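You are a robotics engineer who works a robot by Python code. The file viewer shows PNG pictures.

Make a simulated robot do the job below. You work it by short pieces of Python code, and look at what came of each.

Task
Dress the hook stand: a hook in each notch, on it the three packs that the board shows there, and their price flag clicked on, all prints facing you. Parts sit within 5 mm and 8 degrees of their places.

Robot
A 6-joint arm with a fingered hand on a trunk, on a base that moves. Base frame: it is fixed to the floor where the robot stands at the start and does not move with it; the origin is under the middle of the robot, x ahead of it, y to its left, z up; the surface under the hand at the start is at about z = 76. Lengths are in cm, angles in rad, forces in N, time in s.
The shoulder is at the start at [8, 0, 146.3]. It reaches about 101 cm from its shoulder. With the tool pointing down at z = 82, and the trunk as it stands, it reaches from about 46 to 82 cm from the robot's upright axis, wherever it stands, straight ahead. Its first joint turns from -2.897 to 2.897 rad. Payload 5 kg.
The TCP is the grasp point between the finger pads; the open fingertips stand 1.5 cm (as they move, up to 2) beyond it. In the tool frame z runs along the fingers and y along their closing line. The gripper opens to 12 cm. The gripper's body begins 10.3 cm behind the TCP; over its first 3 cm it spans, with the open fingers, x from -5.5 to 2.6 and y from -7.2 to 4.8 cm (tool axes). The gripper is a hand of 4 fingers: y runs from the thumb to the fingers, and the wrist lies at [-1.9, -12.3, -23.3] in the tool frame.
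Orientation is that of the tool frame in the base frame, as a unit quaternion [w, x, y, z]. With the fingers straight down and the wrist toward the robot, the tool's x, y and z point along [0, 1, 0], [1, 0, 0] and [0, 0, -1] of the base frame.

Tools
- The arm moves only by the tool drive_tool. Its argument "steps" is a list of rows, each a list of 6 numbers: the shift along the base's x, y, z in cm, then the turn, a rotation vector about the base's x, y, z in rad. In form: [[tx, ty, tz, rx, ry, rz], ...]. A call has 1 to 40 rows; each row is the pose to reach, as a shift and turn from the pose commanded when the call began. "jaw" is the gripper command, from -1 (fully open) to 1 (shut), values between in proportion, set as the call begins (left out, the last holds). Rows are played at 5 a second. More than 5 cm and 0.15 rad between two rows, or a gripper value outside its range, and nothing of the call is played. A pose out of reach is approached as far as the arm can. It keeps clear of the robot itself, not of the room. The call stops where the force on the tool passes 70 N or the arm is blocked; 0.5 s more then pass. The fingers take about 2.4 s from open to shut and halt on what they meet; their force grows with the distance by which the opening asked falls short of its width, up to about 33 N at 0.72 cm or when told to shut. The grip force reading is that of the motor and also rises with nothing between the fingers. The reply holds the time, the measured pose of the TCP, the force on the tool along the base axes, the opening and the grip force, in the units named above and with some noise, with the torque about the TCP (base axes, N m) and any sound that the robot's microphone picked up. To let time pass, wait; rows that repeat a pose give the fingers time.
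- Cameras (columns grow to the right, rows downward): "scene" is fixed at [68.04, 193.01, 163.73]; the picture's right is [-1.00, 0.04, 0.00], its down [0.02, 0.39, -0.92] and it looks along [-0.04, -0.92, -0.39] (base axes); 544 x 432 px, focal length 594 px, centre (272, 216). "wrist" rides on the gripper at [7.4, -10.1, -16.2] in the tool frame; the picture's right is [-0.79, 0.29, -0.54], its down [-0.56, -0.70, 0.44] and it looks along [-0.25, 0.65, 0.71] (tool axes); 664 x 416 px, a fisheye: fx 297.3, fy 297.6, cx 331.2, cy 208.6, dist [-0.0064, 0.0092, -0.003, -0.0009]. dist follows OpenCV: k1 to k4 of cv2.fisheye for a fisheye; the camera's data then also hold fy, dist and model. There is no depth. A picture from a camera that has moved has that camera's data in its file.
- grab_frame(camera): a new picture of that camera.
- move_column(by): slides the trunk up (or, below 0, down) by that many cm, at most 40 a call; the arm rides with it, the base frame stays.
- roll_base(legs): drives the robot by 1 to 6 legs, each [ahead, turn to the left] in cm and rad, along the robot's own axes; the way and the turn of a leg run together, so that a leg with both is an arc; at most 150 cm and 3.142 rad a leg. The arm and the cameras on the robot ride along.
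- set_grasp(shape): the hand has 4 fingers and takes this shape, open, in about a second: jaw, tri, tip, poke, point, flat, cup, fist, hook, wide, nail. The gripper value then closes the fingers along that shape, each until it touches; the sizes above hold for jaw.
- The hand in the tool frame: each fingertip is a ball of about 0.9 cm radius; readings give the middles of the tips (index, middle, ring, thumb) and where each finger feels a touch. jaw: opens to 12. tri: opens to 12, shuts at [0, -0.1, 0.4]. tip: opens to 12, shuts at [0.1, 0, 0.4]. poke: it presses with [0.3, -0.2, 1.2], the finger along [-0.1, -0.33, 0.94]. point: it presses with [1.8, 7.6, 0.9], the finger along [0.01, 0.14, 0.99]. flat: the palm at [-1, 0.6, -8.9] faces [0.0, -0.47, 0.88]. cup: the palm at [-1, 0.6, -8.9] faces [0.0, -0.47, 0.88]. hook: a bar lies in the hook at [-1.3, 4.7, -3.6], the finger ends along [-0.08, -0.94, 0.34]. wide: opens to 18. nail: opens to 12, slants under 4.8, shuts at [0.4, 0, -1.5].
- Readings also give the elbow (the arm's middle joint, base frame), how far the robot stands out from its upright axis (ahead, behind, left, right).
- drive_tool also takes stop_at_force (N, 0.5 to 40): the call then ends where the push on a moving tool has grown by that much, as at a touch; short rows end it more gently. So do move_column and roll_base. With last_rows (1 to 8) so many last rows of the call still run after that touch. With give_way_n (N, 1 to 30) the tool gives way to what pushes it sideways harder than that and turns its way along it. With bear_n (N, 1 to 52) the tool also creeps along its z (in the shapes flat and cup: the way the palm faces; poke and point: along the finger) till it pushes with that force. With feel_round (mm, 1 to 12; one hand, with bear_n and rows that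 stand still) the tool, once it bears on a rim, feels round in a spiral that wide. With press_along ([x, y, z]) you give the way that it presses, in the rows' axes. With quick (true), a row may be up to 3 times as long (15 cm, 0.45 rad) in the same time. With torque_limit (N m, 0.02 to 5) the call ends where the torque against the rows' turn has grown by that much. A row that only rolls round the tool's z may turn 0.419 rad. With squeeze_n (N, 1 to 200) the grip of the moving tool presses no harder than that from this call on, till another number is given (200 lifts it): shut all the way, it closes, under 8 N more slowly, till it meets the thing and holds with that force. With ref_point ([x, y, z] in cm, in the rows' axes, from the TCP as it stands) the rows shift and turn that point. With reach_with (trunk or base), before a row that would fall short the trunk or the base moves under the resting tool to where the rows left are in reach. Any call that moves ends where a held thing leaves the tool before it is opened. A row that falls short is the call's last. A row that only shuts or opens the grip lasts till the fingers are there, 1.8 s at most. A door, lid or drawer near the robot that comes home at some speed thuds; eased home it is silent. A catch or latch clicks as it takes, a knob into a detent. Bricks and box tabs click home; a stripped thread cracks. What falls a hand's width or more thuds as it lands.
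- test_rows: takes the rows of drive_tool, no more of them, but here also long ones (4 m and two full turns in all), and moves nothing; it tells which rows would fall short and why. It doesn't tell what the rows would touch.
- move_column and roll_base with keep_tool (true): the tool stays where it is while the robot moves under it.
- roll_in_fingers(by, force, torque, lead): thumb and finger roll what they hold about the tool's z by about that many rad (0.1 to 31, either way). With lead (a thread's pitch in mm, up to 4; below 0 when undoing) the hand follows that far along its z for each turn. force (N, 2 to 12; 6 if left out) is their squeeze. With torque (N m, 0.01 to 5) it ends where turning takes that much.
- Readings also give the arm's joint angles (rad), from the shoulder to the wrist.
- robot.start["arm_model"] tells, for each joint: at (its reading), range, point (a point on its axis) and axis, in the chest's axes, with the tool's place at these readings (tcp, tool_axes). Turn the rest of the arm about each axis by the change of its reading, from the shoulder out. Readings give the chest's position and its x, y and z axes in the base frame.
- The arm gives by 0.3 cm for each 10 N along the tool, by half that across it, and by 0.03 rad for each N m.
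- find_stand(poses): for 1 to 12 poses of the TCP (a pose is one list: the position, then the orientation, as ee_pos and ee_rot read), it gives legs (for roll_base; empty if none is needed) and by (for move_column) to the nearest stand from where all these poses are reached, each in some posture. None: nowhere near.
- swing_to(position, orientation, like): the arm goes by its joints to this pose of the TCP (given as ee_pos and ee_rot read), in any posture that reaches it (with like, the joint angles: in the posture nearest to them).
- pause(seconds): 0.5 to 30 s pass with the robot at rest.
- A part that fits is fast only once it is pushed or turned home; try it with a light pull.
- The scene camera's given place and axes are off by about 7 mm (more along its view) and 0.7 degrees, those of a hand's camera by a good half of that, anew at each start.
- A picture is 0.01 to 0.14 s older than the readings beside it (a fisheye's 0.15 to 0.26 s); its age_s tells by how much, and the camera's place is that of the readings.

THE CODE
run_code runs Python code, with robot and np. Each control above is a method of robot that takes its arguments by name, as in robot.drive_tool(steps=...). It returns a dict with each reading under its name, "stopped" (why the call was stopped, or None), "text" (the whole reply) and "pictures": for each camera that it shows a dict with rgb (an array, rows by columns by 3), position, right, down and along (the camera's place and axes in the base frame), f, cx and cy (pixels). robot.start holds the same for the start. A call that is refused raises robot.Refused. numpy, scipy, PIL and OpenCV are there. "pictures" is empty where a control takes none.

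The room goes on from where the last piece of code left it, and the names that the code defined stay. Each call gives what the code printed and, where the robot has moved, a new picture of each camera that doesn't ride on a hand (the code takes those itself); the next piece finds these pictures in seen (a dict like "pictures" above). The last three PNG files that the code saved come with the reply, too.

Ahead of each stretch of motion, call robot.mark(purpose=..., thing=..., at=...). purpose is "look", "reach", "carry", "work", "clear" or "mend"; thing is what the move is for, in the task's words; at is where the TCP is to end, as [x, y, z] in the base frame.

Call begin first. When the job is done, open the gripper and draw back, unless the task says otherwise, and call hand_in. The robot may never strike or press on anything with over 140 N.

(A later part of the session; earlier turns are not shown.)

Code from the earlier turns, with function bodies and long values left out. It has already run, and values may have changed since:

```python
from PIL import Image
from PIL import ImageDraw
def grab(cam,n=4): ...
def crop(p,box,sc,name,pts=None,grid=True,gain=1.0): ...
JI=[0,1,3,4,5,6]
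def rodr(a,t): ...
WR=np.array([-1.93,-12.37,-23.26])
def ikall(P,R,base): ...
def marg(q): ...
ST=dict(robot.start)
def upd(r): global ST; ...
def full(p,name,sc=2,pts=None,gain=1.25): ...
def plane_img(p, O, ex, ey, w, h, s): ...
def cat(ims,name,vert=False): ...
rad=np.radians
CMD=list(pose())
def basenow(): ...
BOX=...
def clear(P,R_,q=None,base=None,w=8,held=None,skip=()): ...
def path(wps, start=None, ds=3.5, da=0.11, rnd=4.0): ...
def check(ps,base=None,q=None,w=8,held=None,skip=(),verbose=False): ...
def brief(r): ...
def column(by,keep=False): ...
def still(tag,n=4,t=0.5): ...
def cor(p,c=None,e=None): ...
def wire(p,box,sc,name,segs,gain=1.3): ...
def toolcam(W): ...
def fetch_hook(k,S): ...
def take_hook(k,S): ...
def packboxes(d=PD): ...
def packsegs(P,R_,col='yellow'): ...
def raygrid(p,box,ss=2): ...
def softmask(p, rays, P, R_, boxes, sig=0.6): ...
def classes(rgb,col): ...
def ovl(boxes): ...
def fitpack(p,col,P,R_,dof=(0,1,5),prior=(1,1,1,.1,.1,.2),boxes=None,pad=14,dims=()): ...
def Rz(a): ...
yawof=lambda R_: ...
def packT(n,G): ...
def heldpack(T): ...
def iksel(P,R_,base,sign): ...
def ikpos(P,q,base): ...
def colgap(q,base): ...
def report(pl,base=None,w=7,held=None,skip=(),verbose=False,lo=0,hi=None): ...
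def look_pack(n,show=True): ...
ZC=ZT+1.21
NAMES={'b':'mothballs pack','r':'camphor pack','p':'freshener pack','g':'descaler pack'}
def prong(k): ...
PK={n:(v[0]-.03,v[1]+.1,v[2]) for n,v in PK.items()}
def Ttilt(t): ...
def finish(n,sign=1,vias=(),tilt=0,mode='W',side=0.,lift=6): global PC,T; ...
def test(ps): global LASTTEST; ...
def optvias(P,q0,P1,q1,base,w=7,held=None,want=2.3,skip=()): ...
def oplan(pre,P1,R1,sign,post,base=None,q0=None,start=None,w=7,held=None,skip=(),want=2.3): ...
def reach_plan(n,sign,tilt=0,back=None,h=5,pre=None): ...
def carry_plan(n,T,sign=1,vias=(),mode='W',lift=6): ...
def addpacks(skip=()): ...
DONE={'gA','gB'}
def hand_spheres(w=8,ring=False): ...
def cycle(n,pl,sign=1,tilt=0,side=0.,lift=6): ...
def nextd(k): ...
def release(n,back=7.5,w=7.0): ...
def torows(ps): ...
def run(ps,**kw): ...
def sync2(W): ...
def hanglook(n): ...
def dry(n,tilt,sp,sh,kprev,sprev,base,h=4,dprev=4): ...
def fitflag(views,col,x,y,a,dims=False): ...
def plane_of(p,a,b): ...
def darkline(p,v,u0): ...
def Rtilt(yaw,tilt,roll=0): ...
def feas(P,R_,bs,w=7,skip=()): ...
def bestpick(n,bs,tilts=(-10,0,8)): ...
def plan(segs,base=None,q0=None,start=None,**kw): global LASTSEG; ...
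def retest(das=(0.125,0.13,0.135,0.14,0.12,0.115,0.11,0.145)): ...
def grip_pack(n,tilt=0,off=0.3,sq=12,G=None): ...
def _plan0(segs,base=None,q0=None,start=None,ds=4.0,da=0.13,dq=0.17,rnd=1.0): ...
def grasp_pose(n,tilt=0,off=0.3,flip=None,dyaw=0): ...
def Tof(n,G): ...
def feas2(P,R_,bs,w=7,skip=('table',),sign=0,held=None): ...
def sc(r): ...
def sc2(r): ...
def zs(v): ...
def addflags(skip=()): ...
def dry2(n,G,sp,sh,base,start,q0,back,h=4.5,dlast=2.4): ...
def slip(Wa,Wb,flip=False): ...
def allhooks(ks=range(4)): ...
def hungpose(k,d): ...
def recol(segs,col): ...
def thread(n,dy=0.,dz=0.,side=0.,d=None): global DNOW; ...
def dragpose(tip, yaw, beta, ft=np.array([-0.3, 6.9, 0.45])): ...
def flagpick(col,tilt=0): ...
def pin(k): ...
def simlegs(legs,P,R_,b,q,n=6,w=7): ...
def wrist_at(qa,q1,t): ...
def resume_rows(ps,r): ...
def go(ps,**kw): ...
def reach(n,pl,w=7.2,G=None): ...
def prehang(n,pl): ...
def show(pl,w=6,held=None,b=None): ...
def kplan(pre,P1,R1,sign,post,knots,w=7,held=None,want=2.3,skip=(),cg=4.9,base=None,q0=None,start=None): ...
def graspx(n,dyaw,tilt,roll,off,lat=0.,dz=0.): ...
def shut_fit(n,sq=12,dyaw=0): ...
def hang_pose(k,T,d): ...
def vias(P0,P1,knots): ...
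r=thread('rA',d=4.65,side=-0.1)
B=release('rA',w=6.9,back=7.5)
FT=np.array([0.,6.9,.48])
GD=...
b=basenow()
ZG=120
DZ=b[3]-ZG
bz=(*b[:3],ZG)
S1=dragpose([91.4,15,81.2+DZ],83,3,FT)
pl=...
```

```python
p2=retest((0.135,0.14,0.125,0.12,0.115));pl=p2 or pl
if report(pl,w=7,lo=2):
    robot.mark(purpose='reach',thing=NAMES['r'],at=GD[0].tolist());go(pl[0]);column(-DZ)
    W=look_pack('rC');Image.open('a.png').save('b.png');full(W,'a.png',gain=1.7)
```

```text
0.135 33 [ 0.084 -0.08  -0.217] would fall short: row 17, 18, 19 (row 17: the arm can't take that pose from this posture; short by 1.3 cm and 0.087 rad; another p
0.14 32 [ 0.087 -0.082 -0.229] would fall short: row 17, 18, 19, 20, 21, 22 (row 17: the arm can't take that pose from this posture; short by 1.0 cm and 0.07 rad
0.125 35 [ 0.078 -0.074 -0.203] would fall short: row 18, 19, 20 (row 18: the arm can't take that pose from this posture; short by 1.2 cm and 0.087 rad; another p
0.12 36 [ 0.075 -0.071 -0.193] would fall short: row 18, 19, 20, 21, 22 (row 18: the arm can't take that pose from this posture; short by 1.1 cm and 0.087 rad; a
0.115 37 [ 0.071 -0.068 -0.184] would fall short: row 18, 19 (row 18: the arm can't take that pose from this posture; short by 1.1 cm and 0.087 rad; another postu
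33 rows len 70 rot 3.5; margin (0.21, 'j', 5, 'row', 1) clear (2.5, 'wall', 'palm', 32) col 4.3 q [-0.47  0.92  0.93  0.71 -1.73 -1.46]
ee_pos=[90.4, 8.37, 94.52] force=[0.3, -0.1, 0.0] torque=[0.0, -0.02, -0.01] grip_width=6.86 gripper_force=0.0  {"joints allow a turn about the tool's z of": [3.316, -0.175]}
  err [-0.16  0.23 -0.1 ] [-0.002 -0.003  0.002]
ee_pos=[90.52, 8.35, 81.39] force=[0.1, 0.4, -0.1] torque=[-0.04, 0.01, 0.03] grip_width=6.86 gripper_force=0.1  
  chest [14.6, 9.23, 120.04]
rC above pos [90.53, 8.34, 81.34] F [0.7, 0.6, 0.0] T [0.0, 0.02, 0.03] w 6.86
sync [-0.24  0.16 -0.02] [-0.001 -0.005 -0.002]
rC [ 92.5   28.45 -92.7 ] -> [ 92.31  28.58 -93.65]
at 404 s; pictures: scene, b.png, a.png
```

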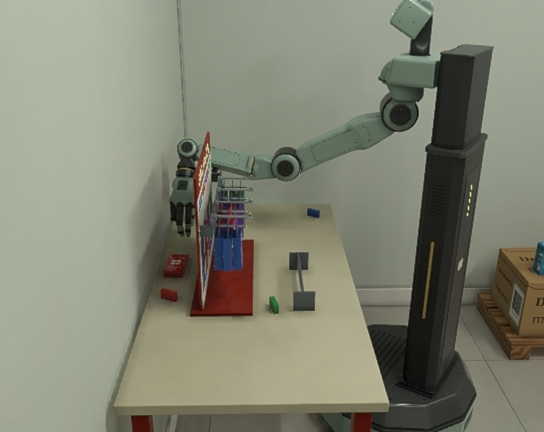

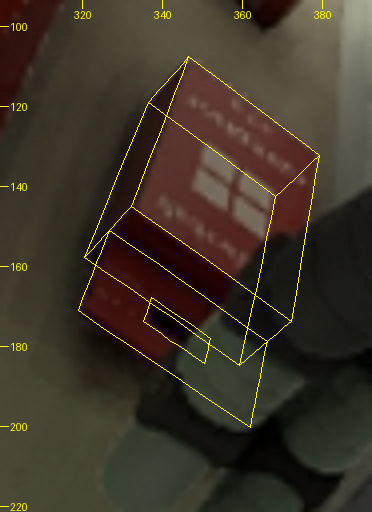

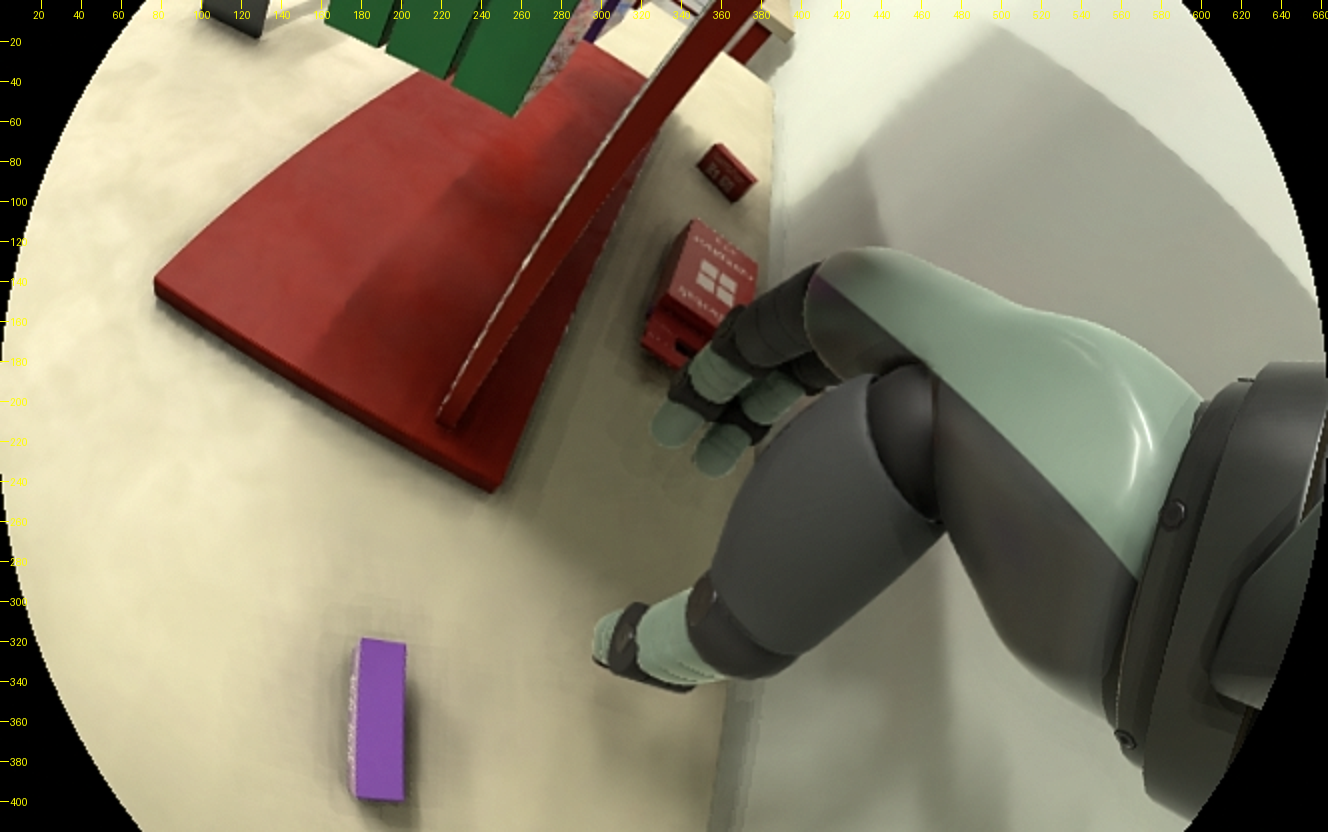

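```python
b=basenow();GD=dragpose([92.1,25.6,79.3],85,6.5,FT);up=np.array([0,0,1.])
ps=path([(GD[0]+1.5*up+[0,-1.5,0],GD[1]),(GD[0]+0.7*up,GD[1])],ds=1.5,rnd=1)
check(ps,w=12,skip=['table','krC']);print(clear(*GD,iksel(*GD,b,-1),b,12,skip=['krC'])[:4]);test(ps)
r=run(ps,jaw=-1,stop_at_force=3.5)
W=still('rC over',4);sync2(W);print(ST['fingertips']);c=cor(W)
x,y,a=PK['rC'];wire(c,(230,60,480,330),4,'a.png',packsegs(np.array([x,y,ZC]),Rz(rad(a))),gain=1.8)
print((CMD[0]+np.array(ST['fingertips'])@CMD[1].T).round(2))
```

```text
9 rows; margin (0.28, 'j', 5, 'row', 0) clear (1.6, 'board', 'cam', 8) maxstep 0.03 q [-0.61  1.03  0.    0.64  0.76 -1.59 -1.45]
[(1.1, 'table', 'tip'), (1.6, 'board', 'cam'), (1.7, 'wall', 'palm'), (2.5, 'rail', 'fore')]
test: ok
ee_pos=[91.5, 18.81, 79.71] force=[-1.1, 0.1, 0.0] torque=[-0.01, -0.01, 0.02] grip_width=11.26 gripper_force=0.1  {"joints allow a turn about the tool's z of": [3.142, 0.0]}
  err [0.   0.09 0.01] [ 0.005 -0.001 -0.005]
rC over pos [91.52, 18.8, 79.72] F [-0.3, -0.1, -1.3] T [-0.01, 0.0, -0.03] w 11.26
sync2 [ 0.01  0.02 -0.01]
[[1.12, 6.84, 0.4], [-1.04, 6.93, 0.43], [-3.31, -0.95, -6.62], [0.04, -6.99, 0.18]]
[[91.02 25.65 80.09]
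 [93.18 25.54 80.07]
 [94.64 16.72 86.15]
 [90.83 11.85 78.69]]
at 410 s; pictures: scene, a.png
```

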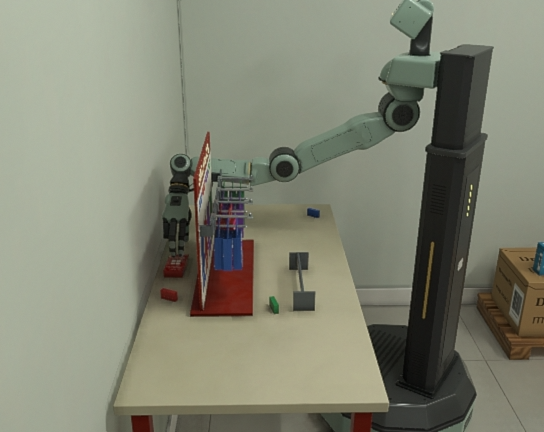

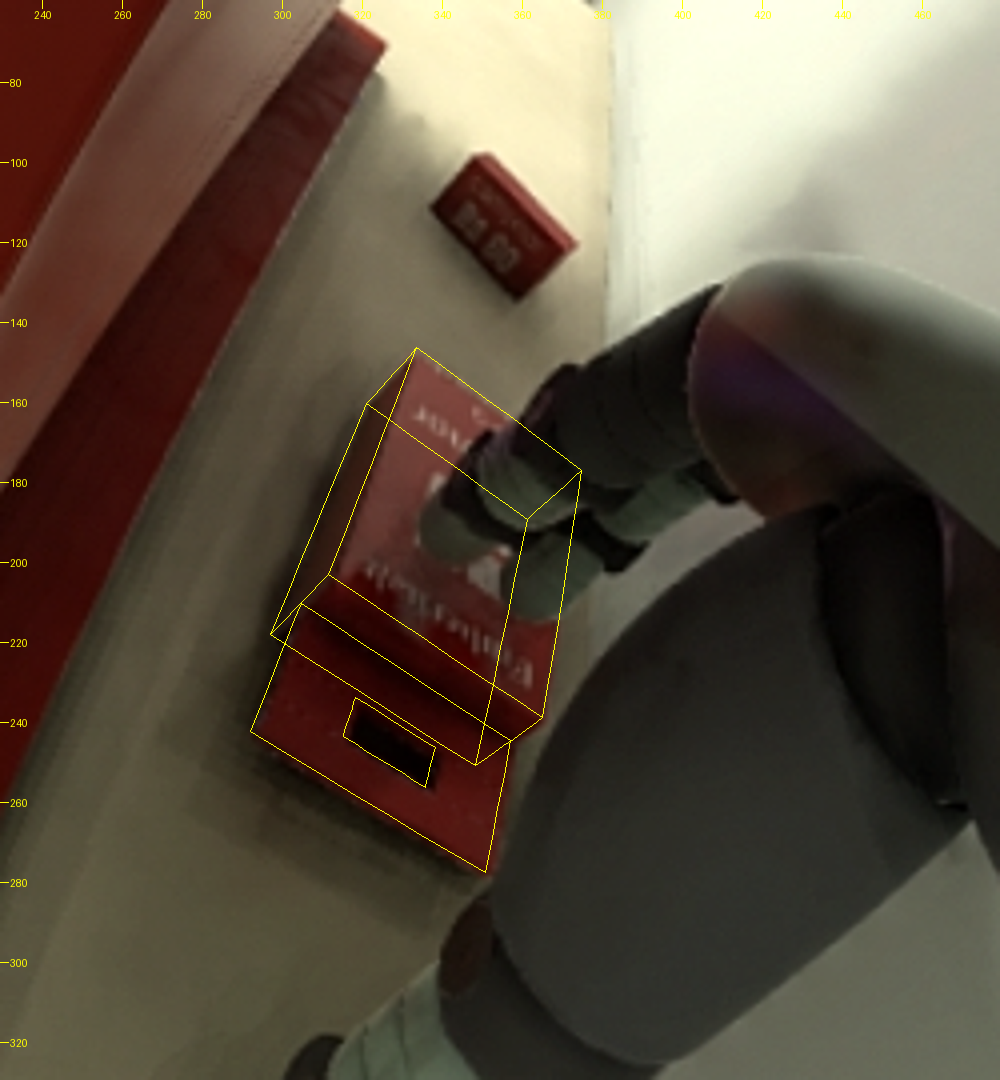

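```python
WD0=W;P0,R0=CMD;robot.mark(purpose='work',thing=NAMES['r'],at=[90.6,-8.5,81.5])
ps=[(P0+[0,0,-.45],R0),(P0+[0,0,-.75],R0),(P0+[0,0,-.75],R0),(P0+[0,0,-.75],R0),(P0+[0,-.5,-.75],R0),(P0+[0,-1.3,-.75],R0)]
r=run(ps,bear_n=3,press_along=[0,0,-1]);print(r['text'][-400:])
W=still('rC drag1',4);print(ST['mean force'],ST['fingertips']);sync2(W);c=cor(W)
for Wx in (WD0,W):
    Pn,Rn,box=fitpack(cor(Wx),'r',[x,y-(.6 if Wx is W else 0),ZC],Rz(rad(a)));print(Pn.round(2),yawof(Rn),Wx['P'])
wire(c,(230,60,480,330),4,'a.png',packsegs(Pn,Rn),gain=1.8)
```

```text
ee_pos=[91.65, 17.53, 78.9] force=[-0.4, 0.5, 3.2] torque=[0.25, -0.02, 0.01] grip_width=11.29 gripper_force=0.0  {'touch': [None, [-1.28, 7.41, 1.48], None, None], "joints allow a turn about the tool's z of": [3.142, 0.0]}
  off target [ 0.145  0.094 -0.039] [ 0.005 -0.002  0.001]
]
joint angles: [-0.586, 1.023, 0.0, 0.613, 0.768, -1.573, -1.485]
elbow: [58.03, 3.57, 102.38]
joints allow a turn about the tool's z of: [3.142, 0.0]
trunk travel left (down, up): [-47.7, 36.3]
robot x, y, heading: [14.17, 9.36, -0.619]
stands out: [73.3, 29.6, 60.1, 33.8]
chest position: [14.59, 9.23, 120.04]
chest axes: [[0.8155, -0.5787, 0.0003], [0.5787, 0.8155, 0.0], [-0.0002, 0.0002, 1.0]]
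rC drag1 pos [91.67, 17.57, 78.92] F [-1.2, 0.9, 3.9] T [0.29, -0.1, 0.04] w 11.29
[0.03, 0.79, 3.58] [[1.12, 6.84, 0.4], [-1.21, 6.99, 0.49], [-3.31, -0.95, -6.62], [0.03, -6.87, 0.17]]
sync2 [-0.03  0.01  0.01]
[92.37 28.47 77.16] -93.09009333334411 [91.52 18.8  79.72]
[92.48 28.52 77.16] -93.15929087458514 [91.67 17.57 78.92]
at 413 s; pictures: scene, a.png
```

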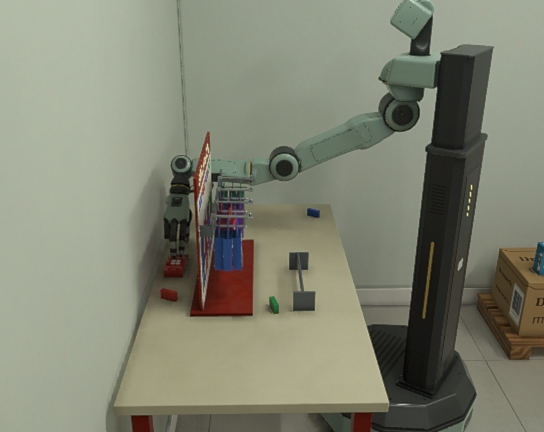

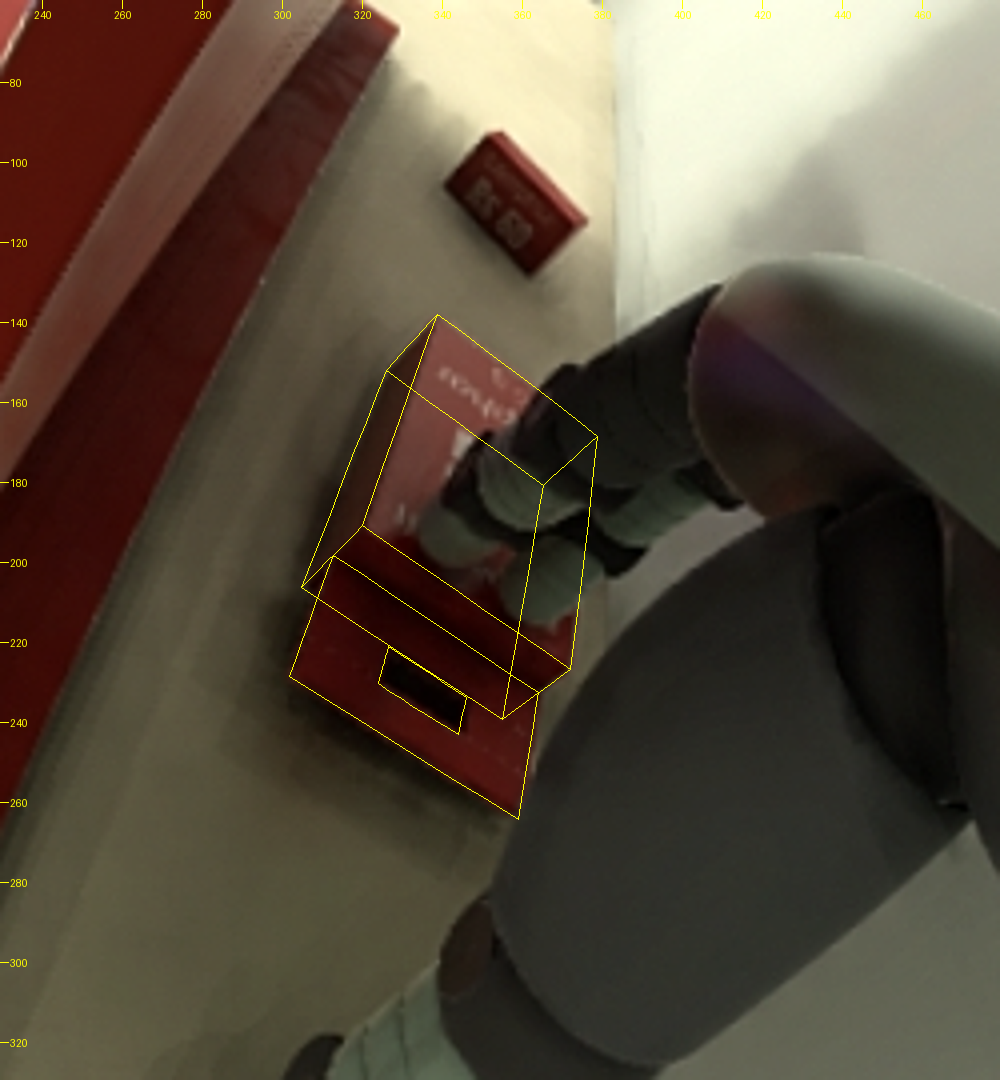

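```python
PK['rC']=(92.42,28.5,-93.1);robot.mark(purpose='mend',thing=NAMES['r'],at=(CMD[0]+[-.3,-.5,1.5]).tolist())
r=run(path([(CMD[0]+[-.3,-.5,1.5],CMD[1])]))
r=upd(robot.set_grasp(shape='wide'));brief(r);print(r['fingertips'])
W=still('rC wide',4);print(ST['fingertips']);sync2(W);c=cor(W);x,y,a=PK['rC']
print((CMD[0]+np.array(ST['fingertips'])@CMD[1].T).round(2))
wire(c,(230,60,480,360),4,'a.png',packsegs(np.array([x,y,ZC]),Rz(rad(a))),gain=1.8)
```

```text
ee_pos=[91.28, 17.0, 80.17] force=[-0.3, -0.4, 0.8] torque=[0.01, -0.02, -0.03] grip_width=11.24 gripper_force=0.1  {"joints allow a turn about the tool's z of": [3.142, 0.0]}
  err [-0.04 -0.04 -0.24] [-0.009  0.001 -0.001]
ee_pos=[91.29, 17.03, 80.17] force=[0.3, 0.5, -0.7] torque=[0.02, 0.01, -0.01] grip_width=17.88 gripper_force=0.0  
[[0.81, 9.78, -1.88], [-1.45, 9.52, -1.6], [-3.61, 9.52, -1.97], [-0.11, -10.04, -1.9]]
rC wide pos [91.28, 17.02, 80.15] F [0.7, 0.7, 0.2] T [0.0, 0.0, 0.01] w 18.0
[[0.81, 9.78, -1.88], [-1.46, 9.92, -1.78], [-3.62, 9.91, -2.24], [0.0, -10.13, -1.86]]
sync2 [-0.04 -0.04 -0.22]
[[91.33 26.53 83.2 ]
 [93.6  26.47 83.12]
 [95.75 26.21 83.58]
 [90.34  6.76 80.84]]
at 415 s; pictures: scene, a.png
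```

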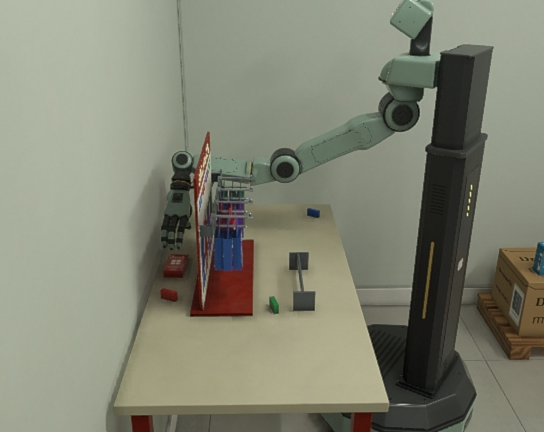

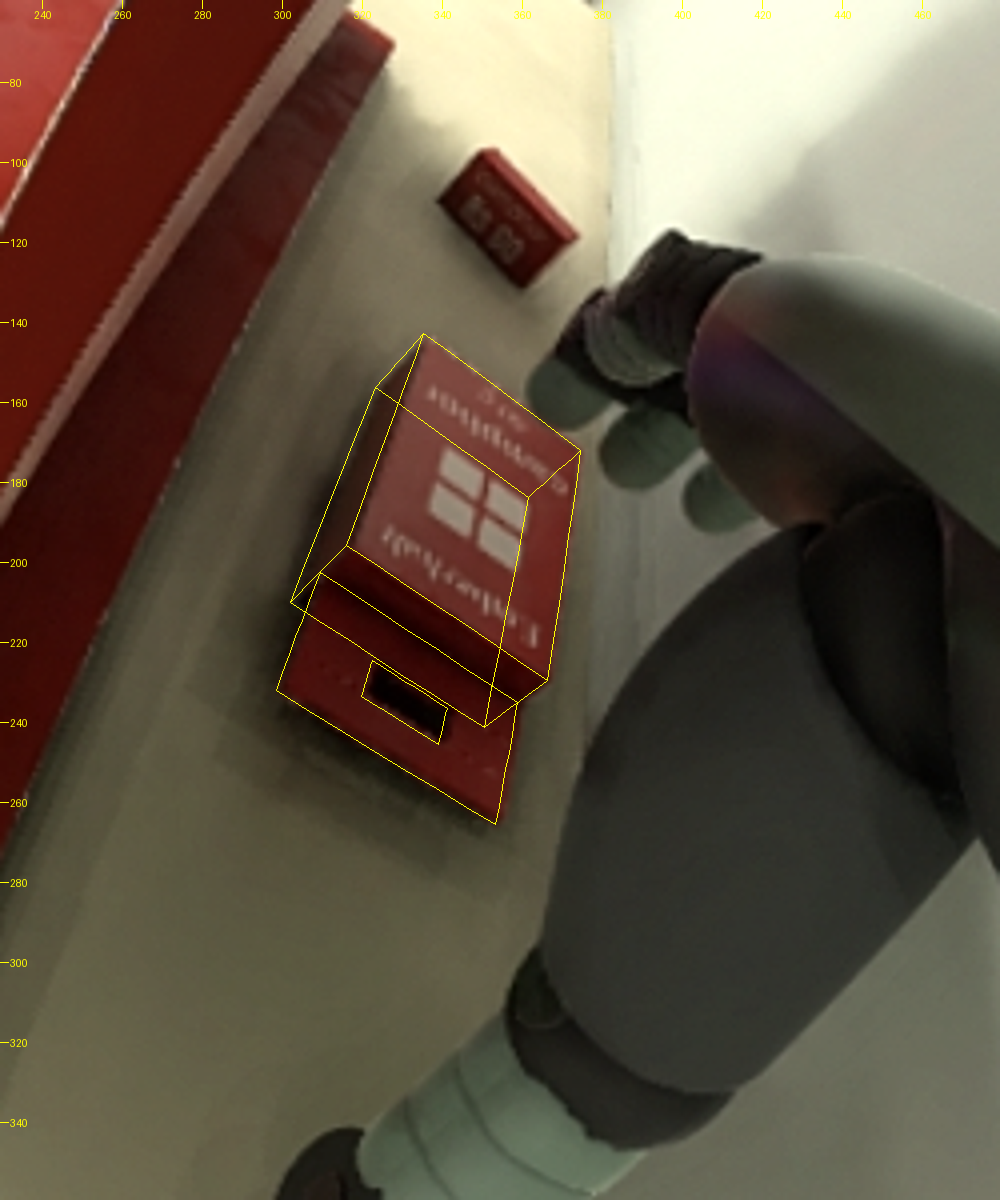

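```python
ims=[]
for Wx in (WD0,W):
    c=cor(Wx);P_,R_=toolcam(Wx);tp=Wx['tips'][0]
    im,_=plane_img(c,P_+R_@np.array([tp[0]+.15,tp[1]-1.5,tp[2]-3]),R_[:,1],R_[:,2],10,10,60)
    im=Image.fromarray(np.clip(im*2.6,0,255).astype(np.uint8));d=ImageDraw.Draw(im);u,v=390,480;d.ellipse([u-54,v-54,u+54,v+54],outline='yellow');d.line([(u,0),(u,600)],fill='yellow');ims.append(im)
cat(ims,'a.png')
S=cor(grab('scene',8));crop(S,(155,195,205,280),12,'b.png',gain=1.8)
```

```text
at 415 s; pictures: a.png, b.png
```

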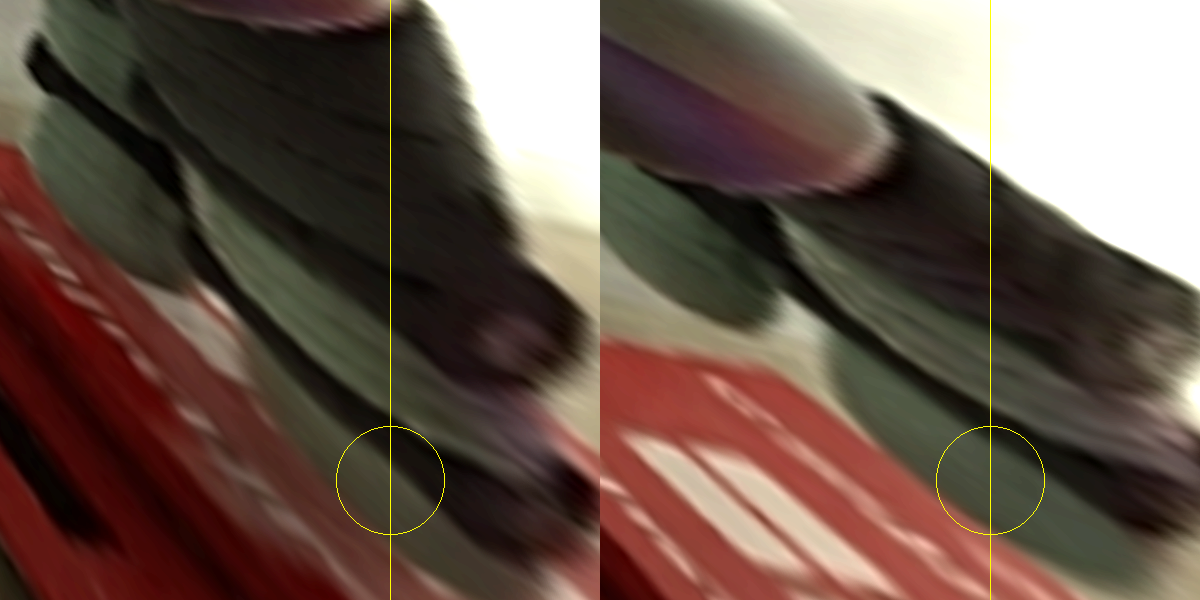

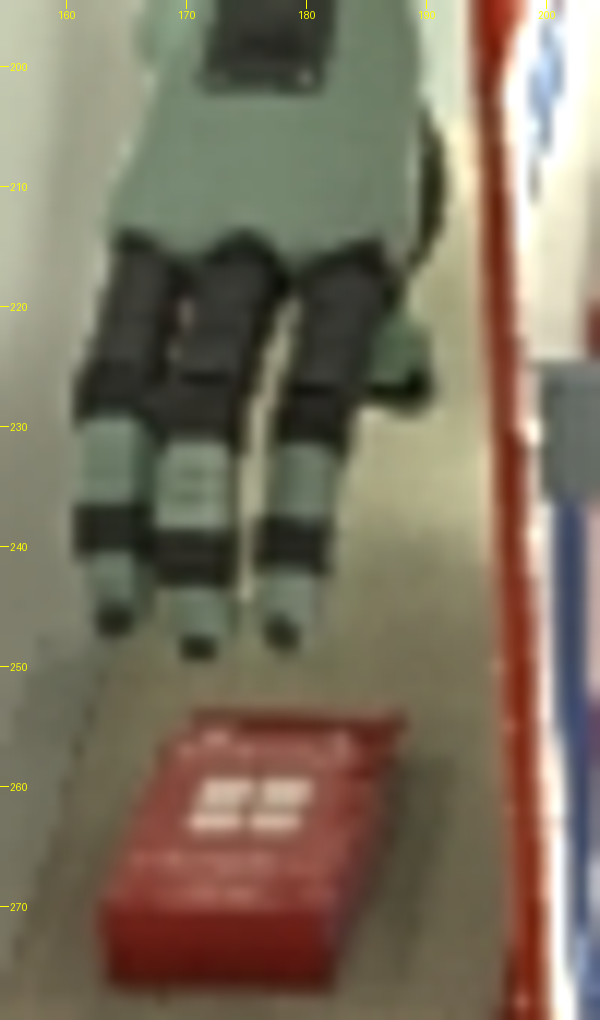

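```python
r=upd(robot.set_grasp(shape='flat'));brief(r)
W=still('rC flat',4);print(ST['fingertips']);sync2(W);c=cor(W);x,y,a=PK['rC']
print((CMD[0]+np.array(ST['fingertips'])@CMD[1].T).round(2))
wire(c,(230,40,480,340),3,'a.png',packsegs(np.array([x,y,ZC]),Rz(rad(a))),gain=1.8)
S=cor(grab('scene',8));crop(S,(155,195,205,280),10,'b.png',gain=1.8);cat([Image.open('a.png').convert('RGB'),Image.open('b.png').convert('RGB')],'a.png')
```

```text
ee_pos=[91.28, 17.02, 80.16] force=[-0.1, 0.5, 0.0] torque=[-0.04, -0.01, -0.07] grip_width=11.5 gripper_force=0.0  
rC flat pos [91.27, 17.03, 80.19] F [-1.2, -1.0, 0.4] T [0.02, -0.04, 0.0] w 11.5
[[1.51, 11.5, -2.84], [-1.44, 12.72, -2.26], [-4.14, 11.64, -2.86], [4.83, 6.79, -5.56]]
sync2 [ 0.02 -0.03 -0.02]
[[90.81 28.16 84.32]
 [93.86 29.16 83.88]
 [96.45 27.78 84.33]
 [87.06 23.48 86.49]]
at 416 s; pictures: scene, b.png, a.png
```

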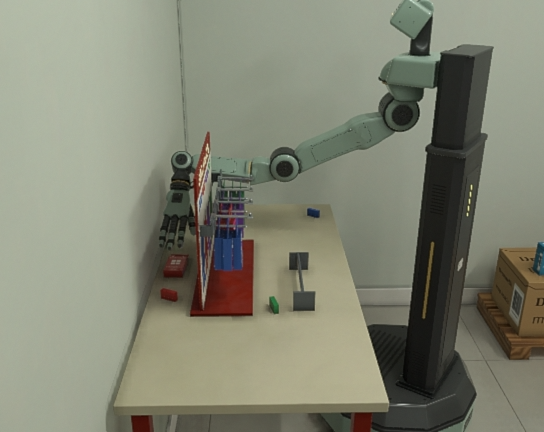

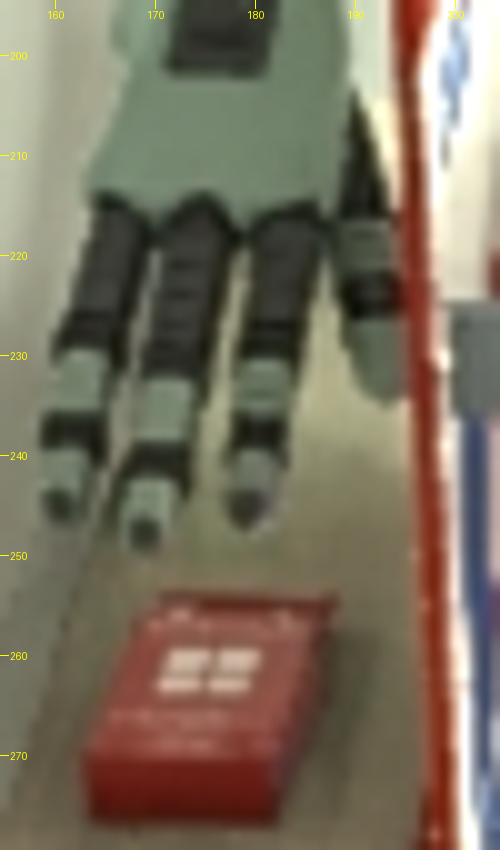

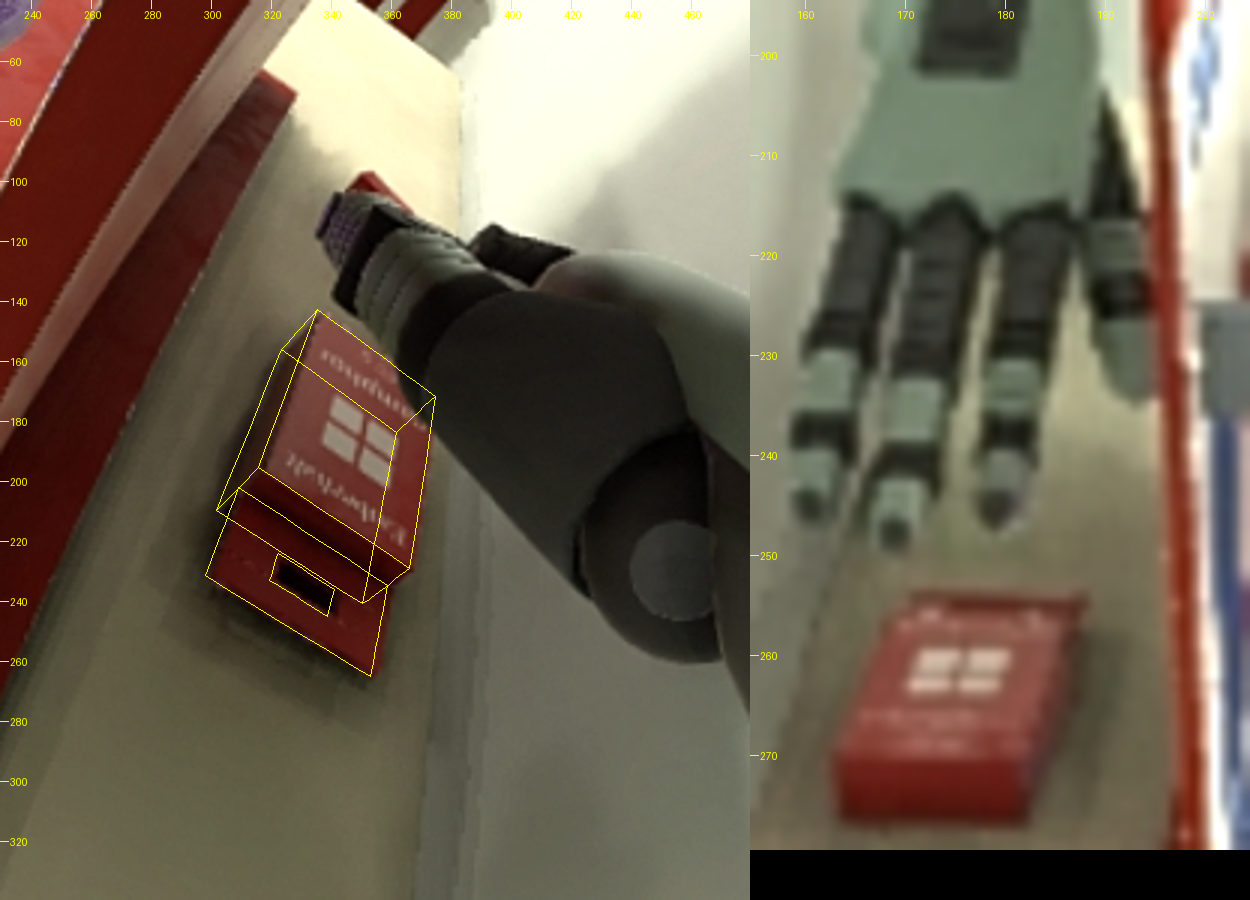

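```python
FM=np.array([-1.44,12.7,-2.26]);robot.mark(purpose='work',thing=NAMES['r'],at=[90.0,-10,83])
D0=dragpose([92.9,29.0,79.35],85,6.5,FM);b=basenow();print(D0[0],clear(*D0,iksel(*D0,b,-1),b,0,skip=['krC','table','plate'])[:3])
r=run(path([(D0[0]+[0,0,.5],D0[1])],ds=1.5),stop_at_force=3)
if not r['stopped']:
    ps=[(D0[0]+[0,-e,0],D0[1]) for e in (0,0,0,0,.6,1.5,2.5)]
    r=run(ps,bear_n=3,press_along=[0,0,-1])
W=still('rC drag2',4);print(ST['mean force'],ST.get('touch'),ST['fingertips']);sync2(W);c=cor(W)
Pn,Rn,box=fitpack(c,'r',[x,y-1.2,ZC],Rz(rad(a)),prior=(2,2,1,.1,.1,.3),pad=25);Pn,Rn,box=fitpack(c,'r',Pn,Rn);print(Pn.round(2),yawof(Rn),(CMD[0]+np.array(ST['fingertips'])@CMD[1].T).round(2))
wire(c,(230,60,480,330),4,'a.png',packsegs(Pn,Rn),gain=1.8)
```

```text
[90.388 16.81  75.667] [(2.8, 'wall', 'palm'), (3.5, 'board', 'fore'), (4.1, 'rail', 'fore')]
ee_pos=[90.31, 16.74, 76.0] force=[-0.3, -0.4, 0.2] torque=[-0.02, -0.02, -0.03] grip_width=11.5 gripper_force=0.1  {"joints allow a turn about the tool's z of": [3.142, 0.0]}
  err [-0.08 -0.07 -0.17] [-0.008 -0.005 -0.003]
ee_pos=[90.25, 14.36, 75.21] force=[-0.3, 0.0, 2.0] torque=[0.21, -0.08, -0.01] grip_width=11.5 gripper_force=0.1  {'touch': [None, [-1.37, 12.74, -1.75], None, None], "joints allow a turn about the tool's z of": [3.142, 0.0]}
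  off target [-0.138  0.05  -0.457] [ 0.002 -0.009 -0.001]
rC drag2 pos [90.27, 14.39, 75.26] F [-0.4, 1.3, 3.2] T [0.36, -0.08, 0.0] w 11.5
[-0.13, 1.04, 2.72] [None, [-1.37, 12.61, -1.7], None, None] [[1.51, 11.5, -2.84], [-1.37, 12.68, -2.47], [-4.14, 11.64, -2.86], [4.96, 6.75, -5.61]]
sync2 [-0.05 -0.01  0.01]
[91.97 26.56 77.16] -90.38083423725638 [[89.64 25.52 79.38]
 [92.62 26.48 79.18]
 [95.28 25.16 79.47]
 [85.74 20.8  81.54]]
at 421 s; pictures: scene, a.png
```

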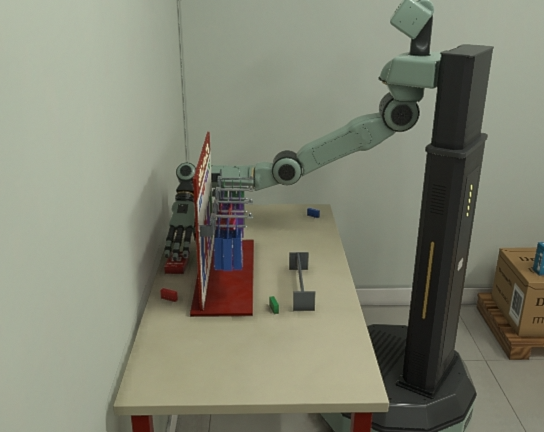

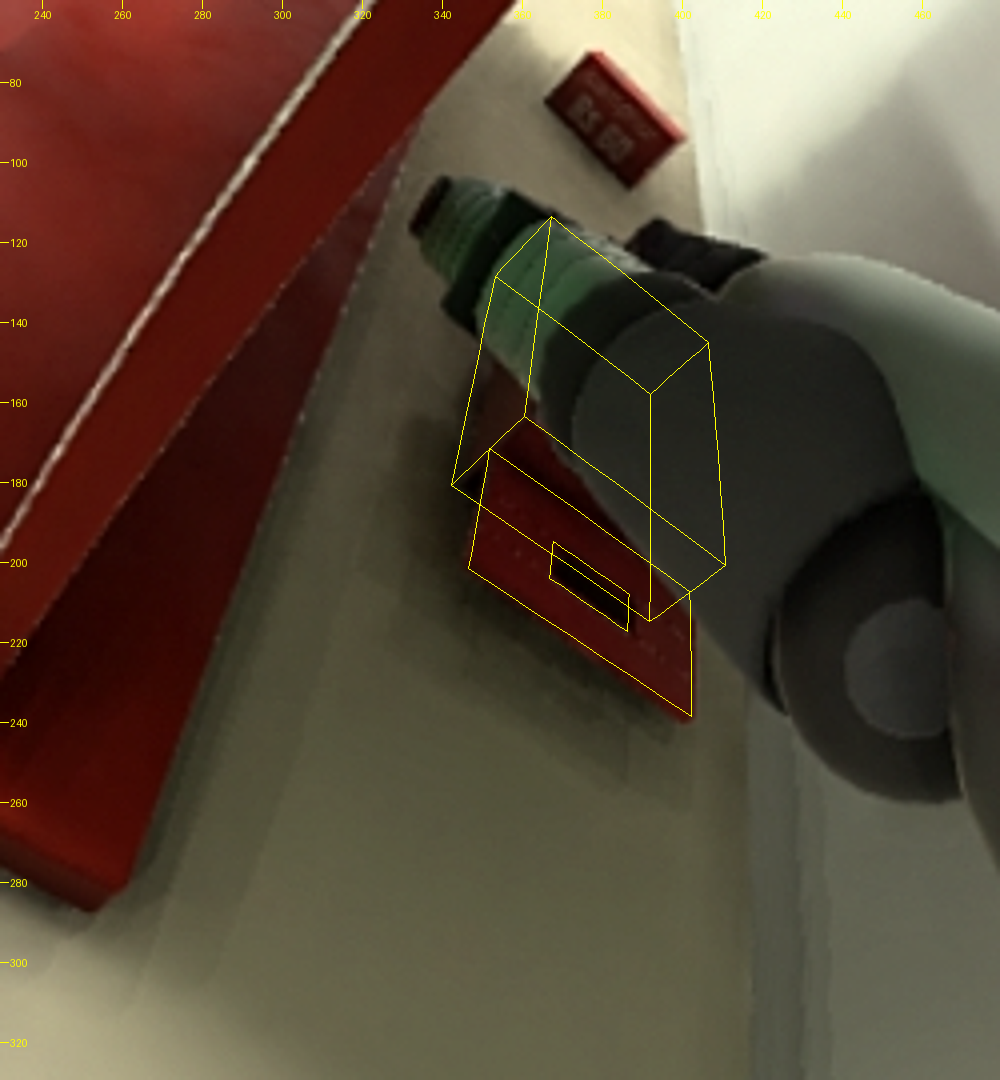

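```python
PK['rC']=(Pn[0],Pn[1],yawof(Rn));tip0=CMD[0]+CMD[1]@FM;print(tip0)
def dragrow(u):
    tip=tip0+np.array([-.7*min(1,u*2),-26.8*u,0]);beta=np.interp(u,[0,.15,1],[6.5,6.5,-30]);return dragpose(tip,85,beta,FM)
def ease(u0,u1,n): v=np.ones(n);v[0]=v[-1]=.5;return u0+(u1-u0)*np.cumsum(v)/v.sum()
allp=[dragrow(u) for u in np.linspace(0,1,12)];check(allp,w=0,skip=['krC','table','plate']);print([(p_+r_@WR).round(0).tolist() for p_,r_ in allp[::2]])
ps=[dragrow(u) for u in ease(0,.45,9)];test(ps)
r=run(ps,bear_n=3,press_along=[0,0,-1])
def trackpack(tag,guess,a):
    W=still(tag,4);print(ST['mean force'],ST.get('touch'));sync2(W);c=cor(W)
    Pn,Rn,box=fitpack(c,'r',guess,Rz(rad(a)),prior=(2,2,1,.1,.1,.3),pad=25);Pn,Rn,box=fitpack(c,'r',Pn,Rn);print(Pn.round(2),yawof(Rn),(CMD[0]+np.array(ST['fingertips'])@CMD[1].T).round(2))
    wire(c,(230,60,480,330),4,'a.png',packsegs(Pn,Rn),gain=1.8);PK['rC']=(Pn[0],Pn[1],yawof(Rn));return W
tp=CMD[0]+CMD[1]@FM;W=trackpack('rC drag3',[tp[0]-.6,tp[1],ZC],PK['rC'][2])
```

```text
[92.691 26.517 78.977]
12 rows; margin (0.19, 'j', 5, 'row', 11) clear (2.7, 'fp', 'fing', 6) maxstep 0.07 q [-0.39  1.12  0.    0.69  0.12 -1.82 -1.68]
[[91.0, -1.0, 97.0], [91.0, -5.0, 98.0], [91.0, -7.0, 101.0], [91.0, -9.0, 104.0], [91.0, -10.0, 107.0], [91.0, -11.0, 109.0]]
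test: ok
ee_pos=[89.65, 1.91, 77.56] force=[0.1, 2.4, 8.4] torque=[1.09, -0.23, 0.07] grip_width=11.5 gripper_force=0.1  {'touch': [None, [-1.41, 13.14, -2.08], None, None], "joints allow a turn about the tool's z of": [3.316, 0.0]}
  off target [ 0.146  0.151 -0.583] [ 0.025 -0.002  0.005]
rC drag3 pos [89.58, 2.07, 77.64] F [0.5, 3.2, 10.4] T [1.28, -0.23, 0.07] w 11.5
[0.55, 3.4, 9.32] [None, [-1.41, 12.86, -1.9], None, None]
sync2 [0.01 0.09 0.04]
[92.01 14.9  77.16] -93.63324212264175 [[89.11 13.78 79.49]
 [92.11 14.93 78.97]
 [94.75 13.45 79.5 ]
 [85.3   9.56 82.64]]
at 424 s; pictures: scene, a.png
```

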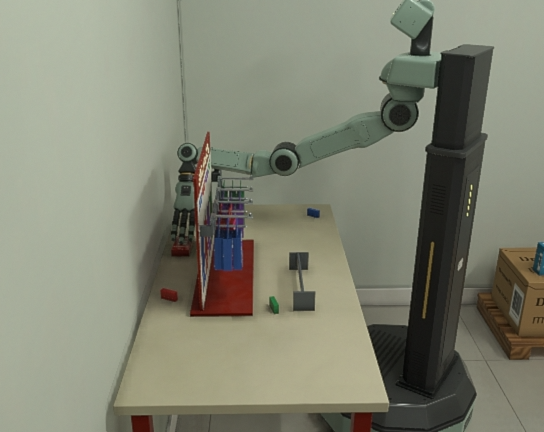

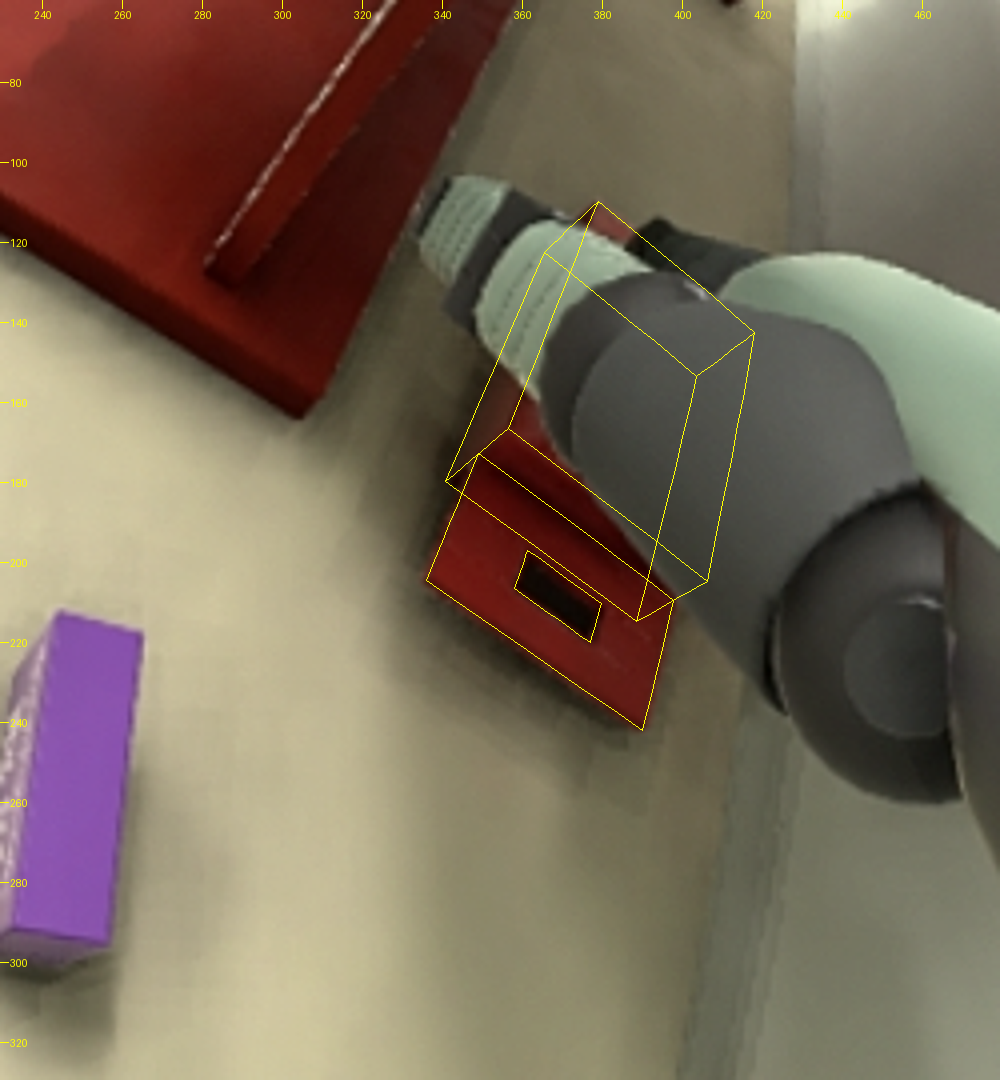

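```python
P0,R0=CMD;tip0=P0+R0@FM
def dragrow2(u):
    R_=rodr(R0[:,0],rad(20*u))@R0;return tip0+np.array([-.6*u,-15.5*u,.25*min(1,u*6)])-R_@FM,R_
ps=[dragrow2(u) for u in ease(0,1,12)];check(ps,w=0,skip=['krC','table','plate']);print((ps[-1][0]+ps[-1][1]@WR).round(1));test(ps)
if LASTTEST:
    r=run(ps,bear_n=3,press_along=[0,0,-1])
    tp=CMD[0]+CMD[1]@FM;W=trackpack('rC drag4',[tp[0]-.1,tp[1],ZC],PK['rC'][2])
```

```text
12 rows; margin (0.21, 'j', 5, 'row', 11) clear (2.7, 'fp', 'fing', 1) maxstep 0.03 q [-0.35  1.12  0.    0.64  0.22 -1.8  -1.71]
[ 90.9 -14.8 108.6]
test: ok
ee_pos=[89.07, -13.23, 82.08] force=[1.2, 2.9, 9.8] torque=[1.38, -0.25, 0.07] grip_width=11.5 gripper_force=0.0  {'touch': [None, [-1.44, 12.92, -1.82], None, None], "joints allow a turn about the tool's z of": [3.316, 0.0]}
  off target [-0.016 -0.084 -0.234] [ 0.009  0.001 -0.004]
rC drag4 pos [89.07, -13.26, 82.12] F [-0.7, 2.5, 11.2] T [1.4, -0.28, -0.02] w 11.5
[0.86, 3.1, 10.3] [None, [-1.39, 13.04, -1.69], None, None]
sync2 [ 0.    0.02 -0.02]
[91.36 -0.95 77.16] -93.98402073953457 [[88.58 -1.46 79.96]
 [91.59 -0.84 79.02]
 [94.22 -1.82 79.92]
 [84.86 -4.36 84.42]]
at 427 s; pictures: scene, a.png
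```

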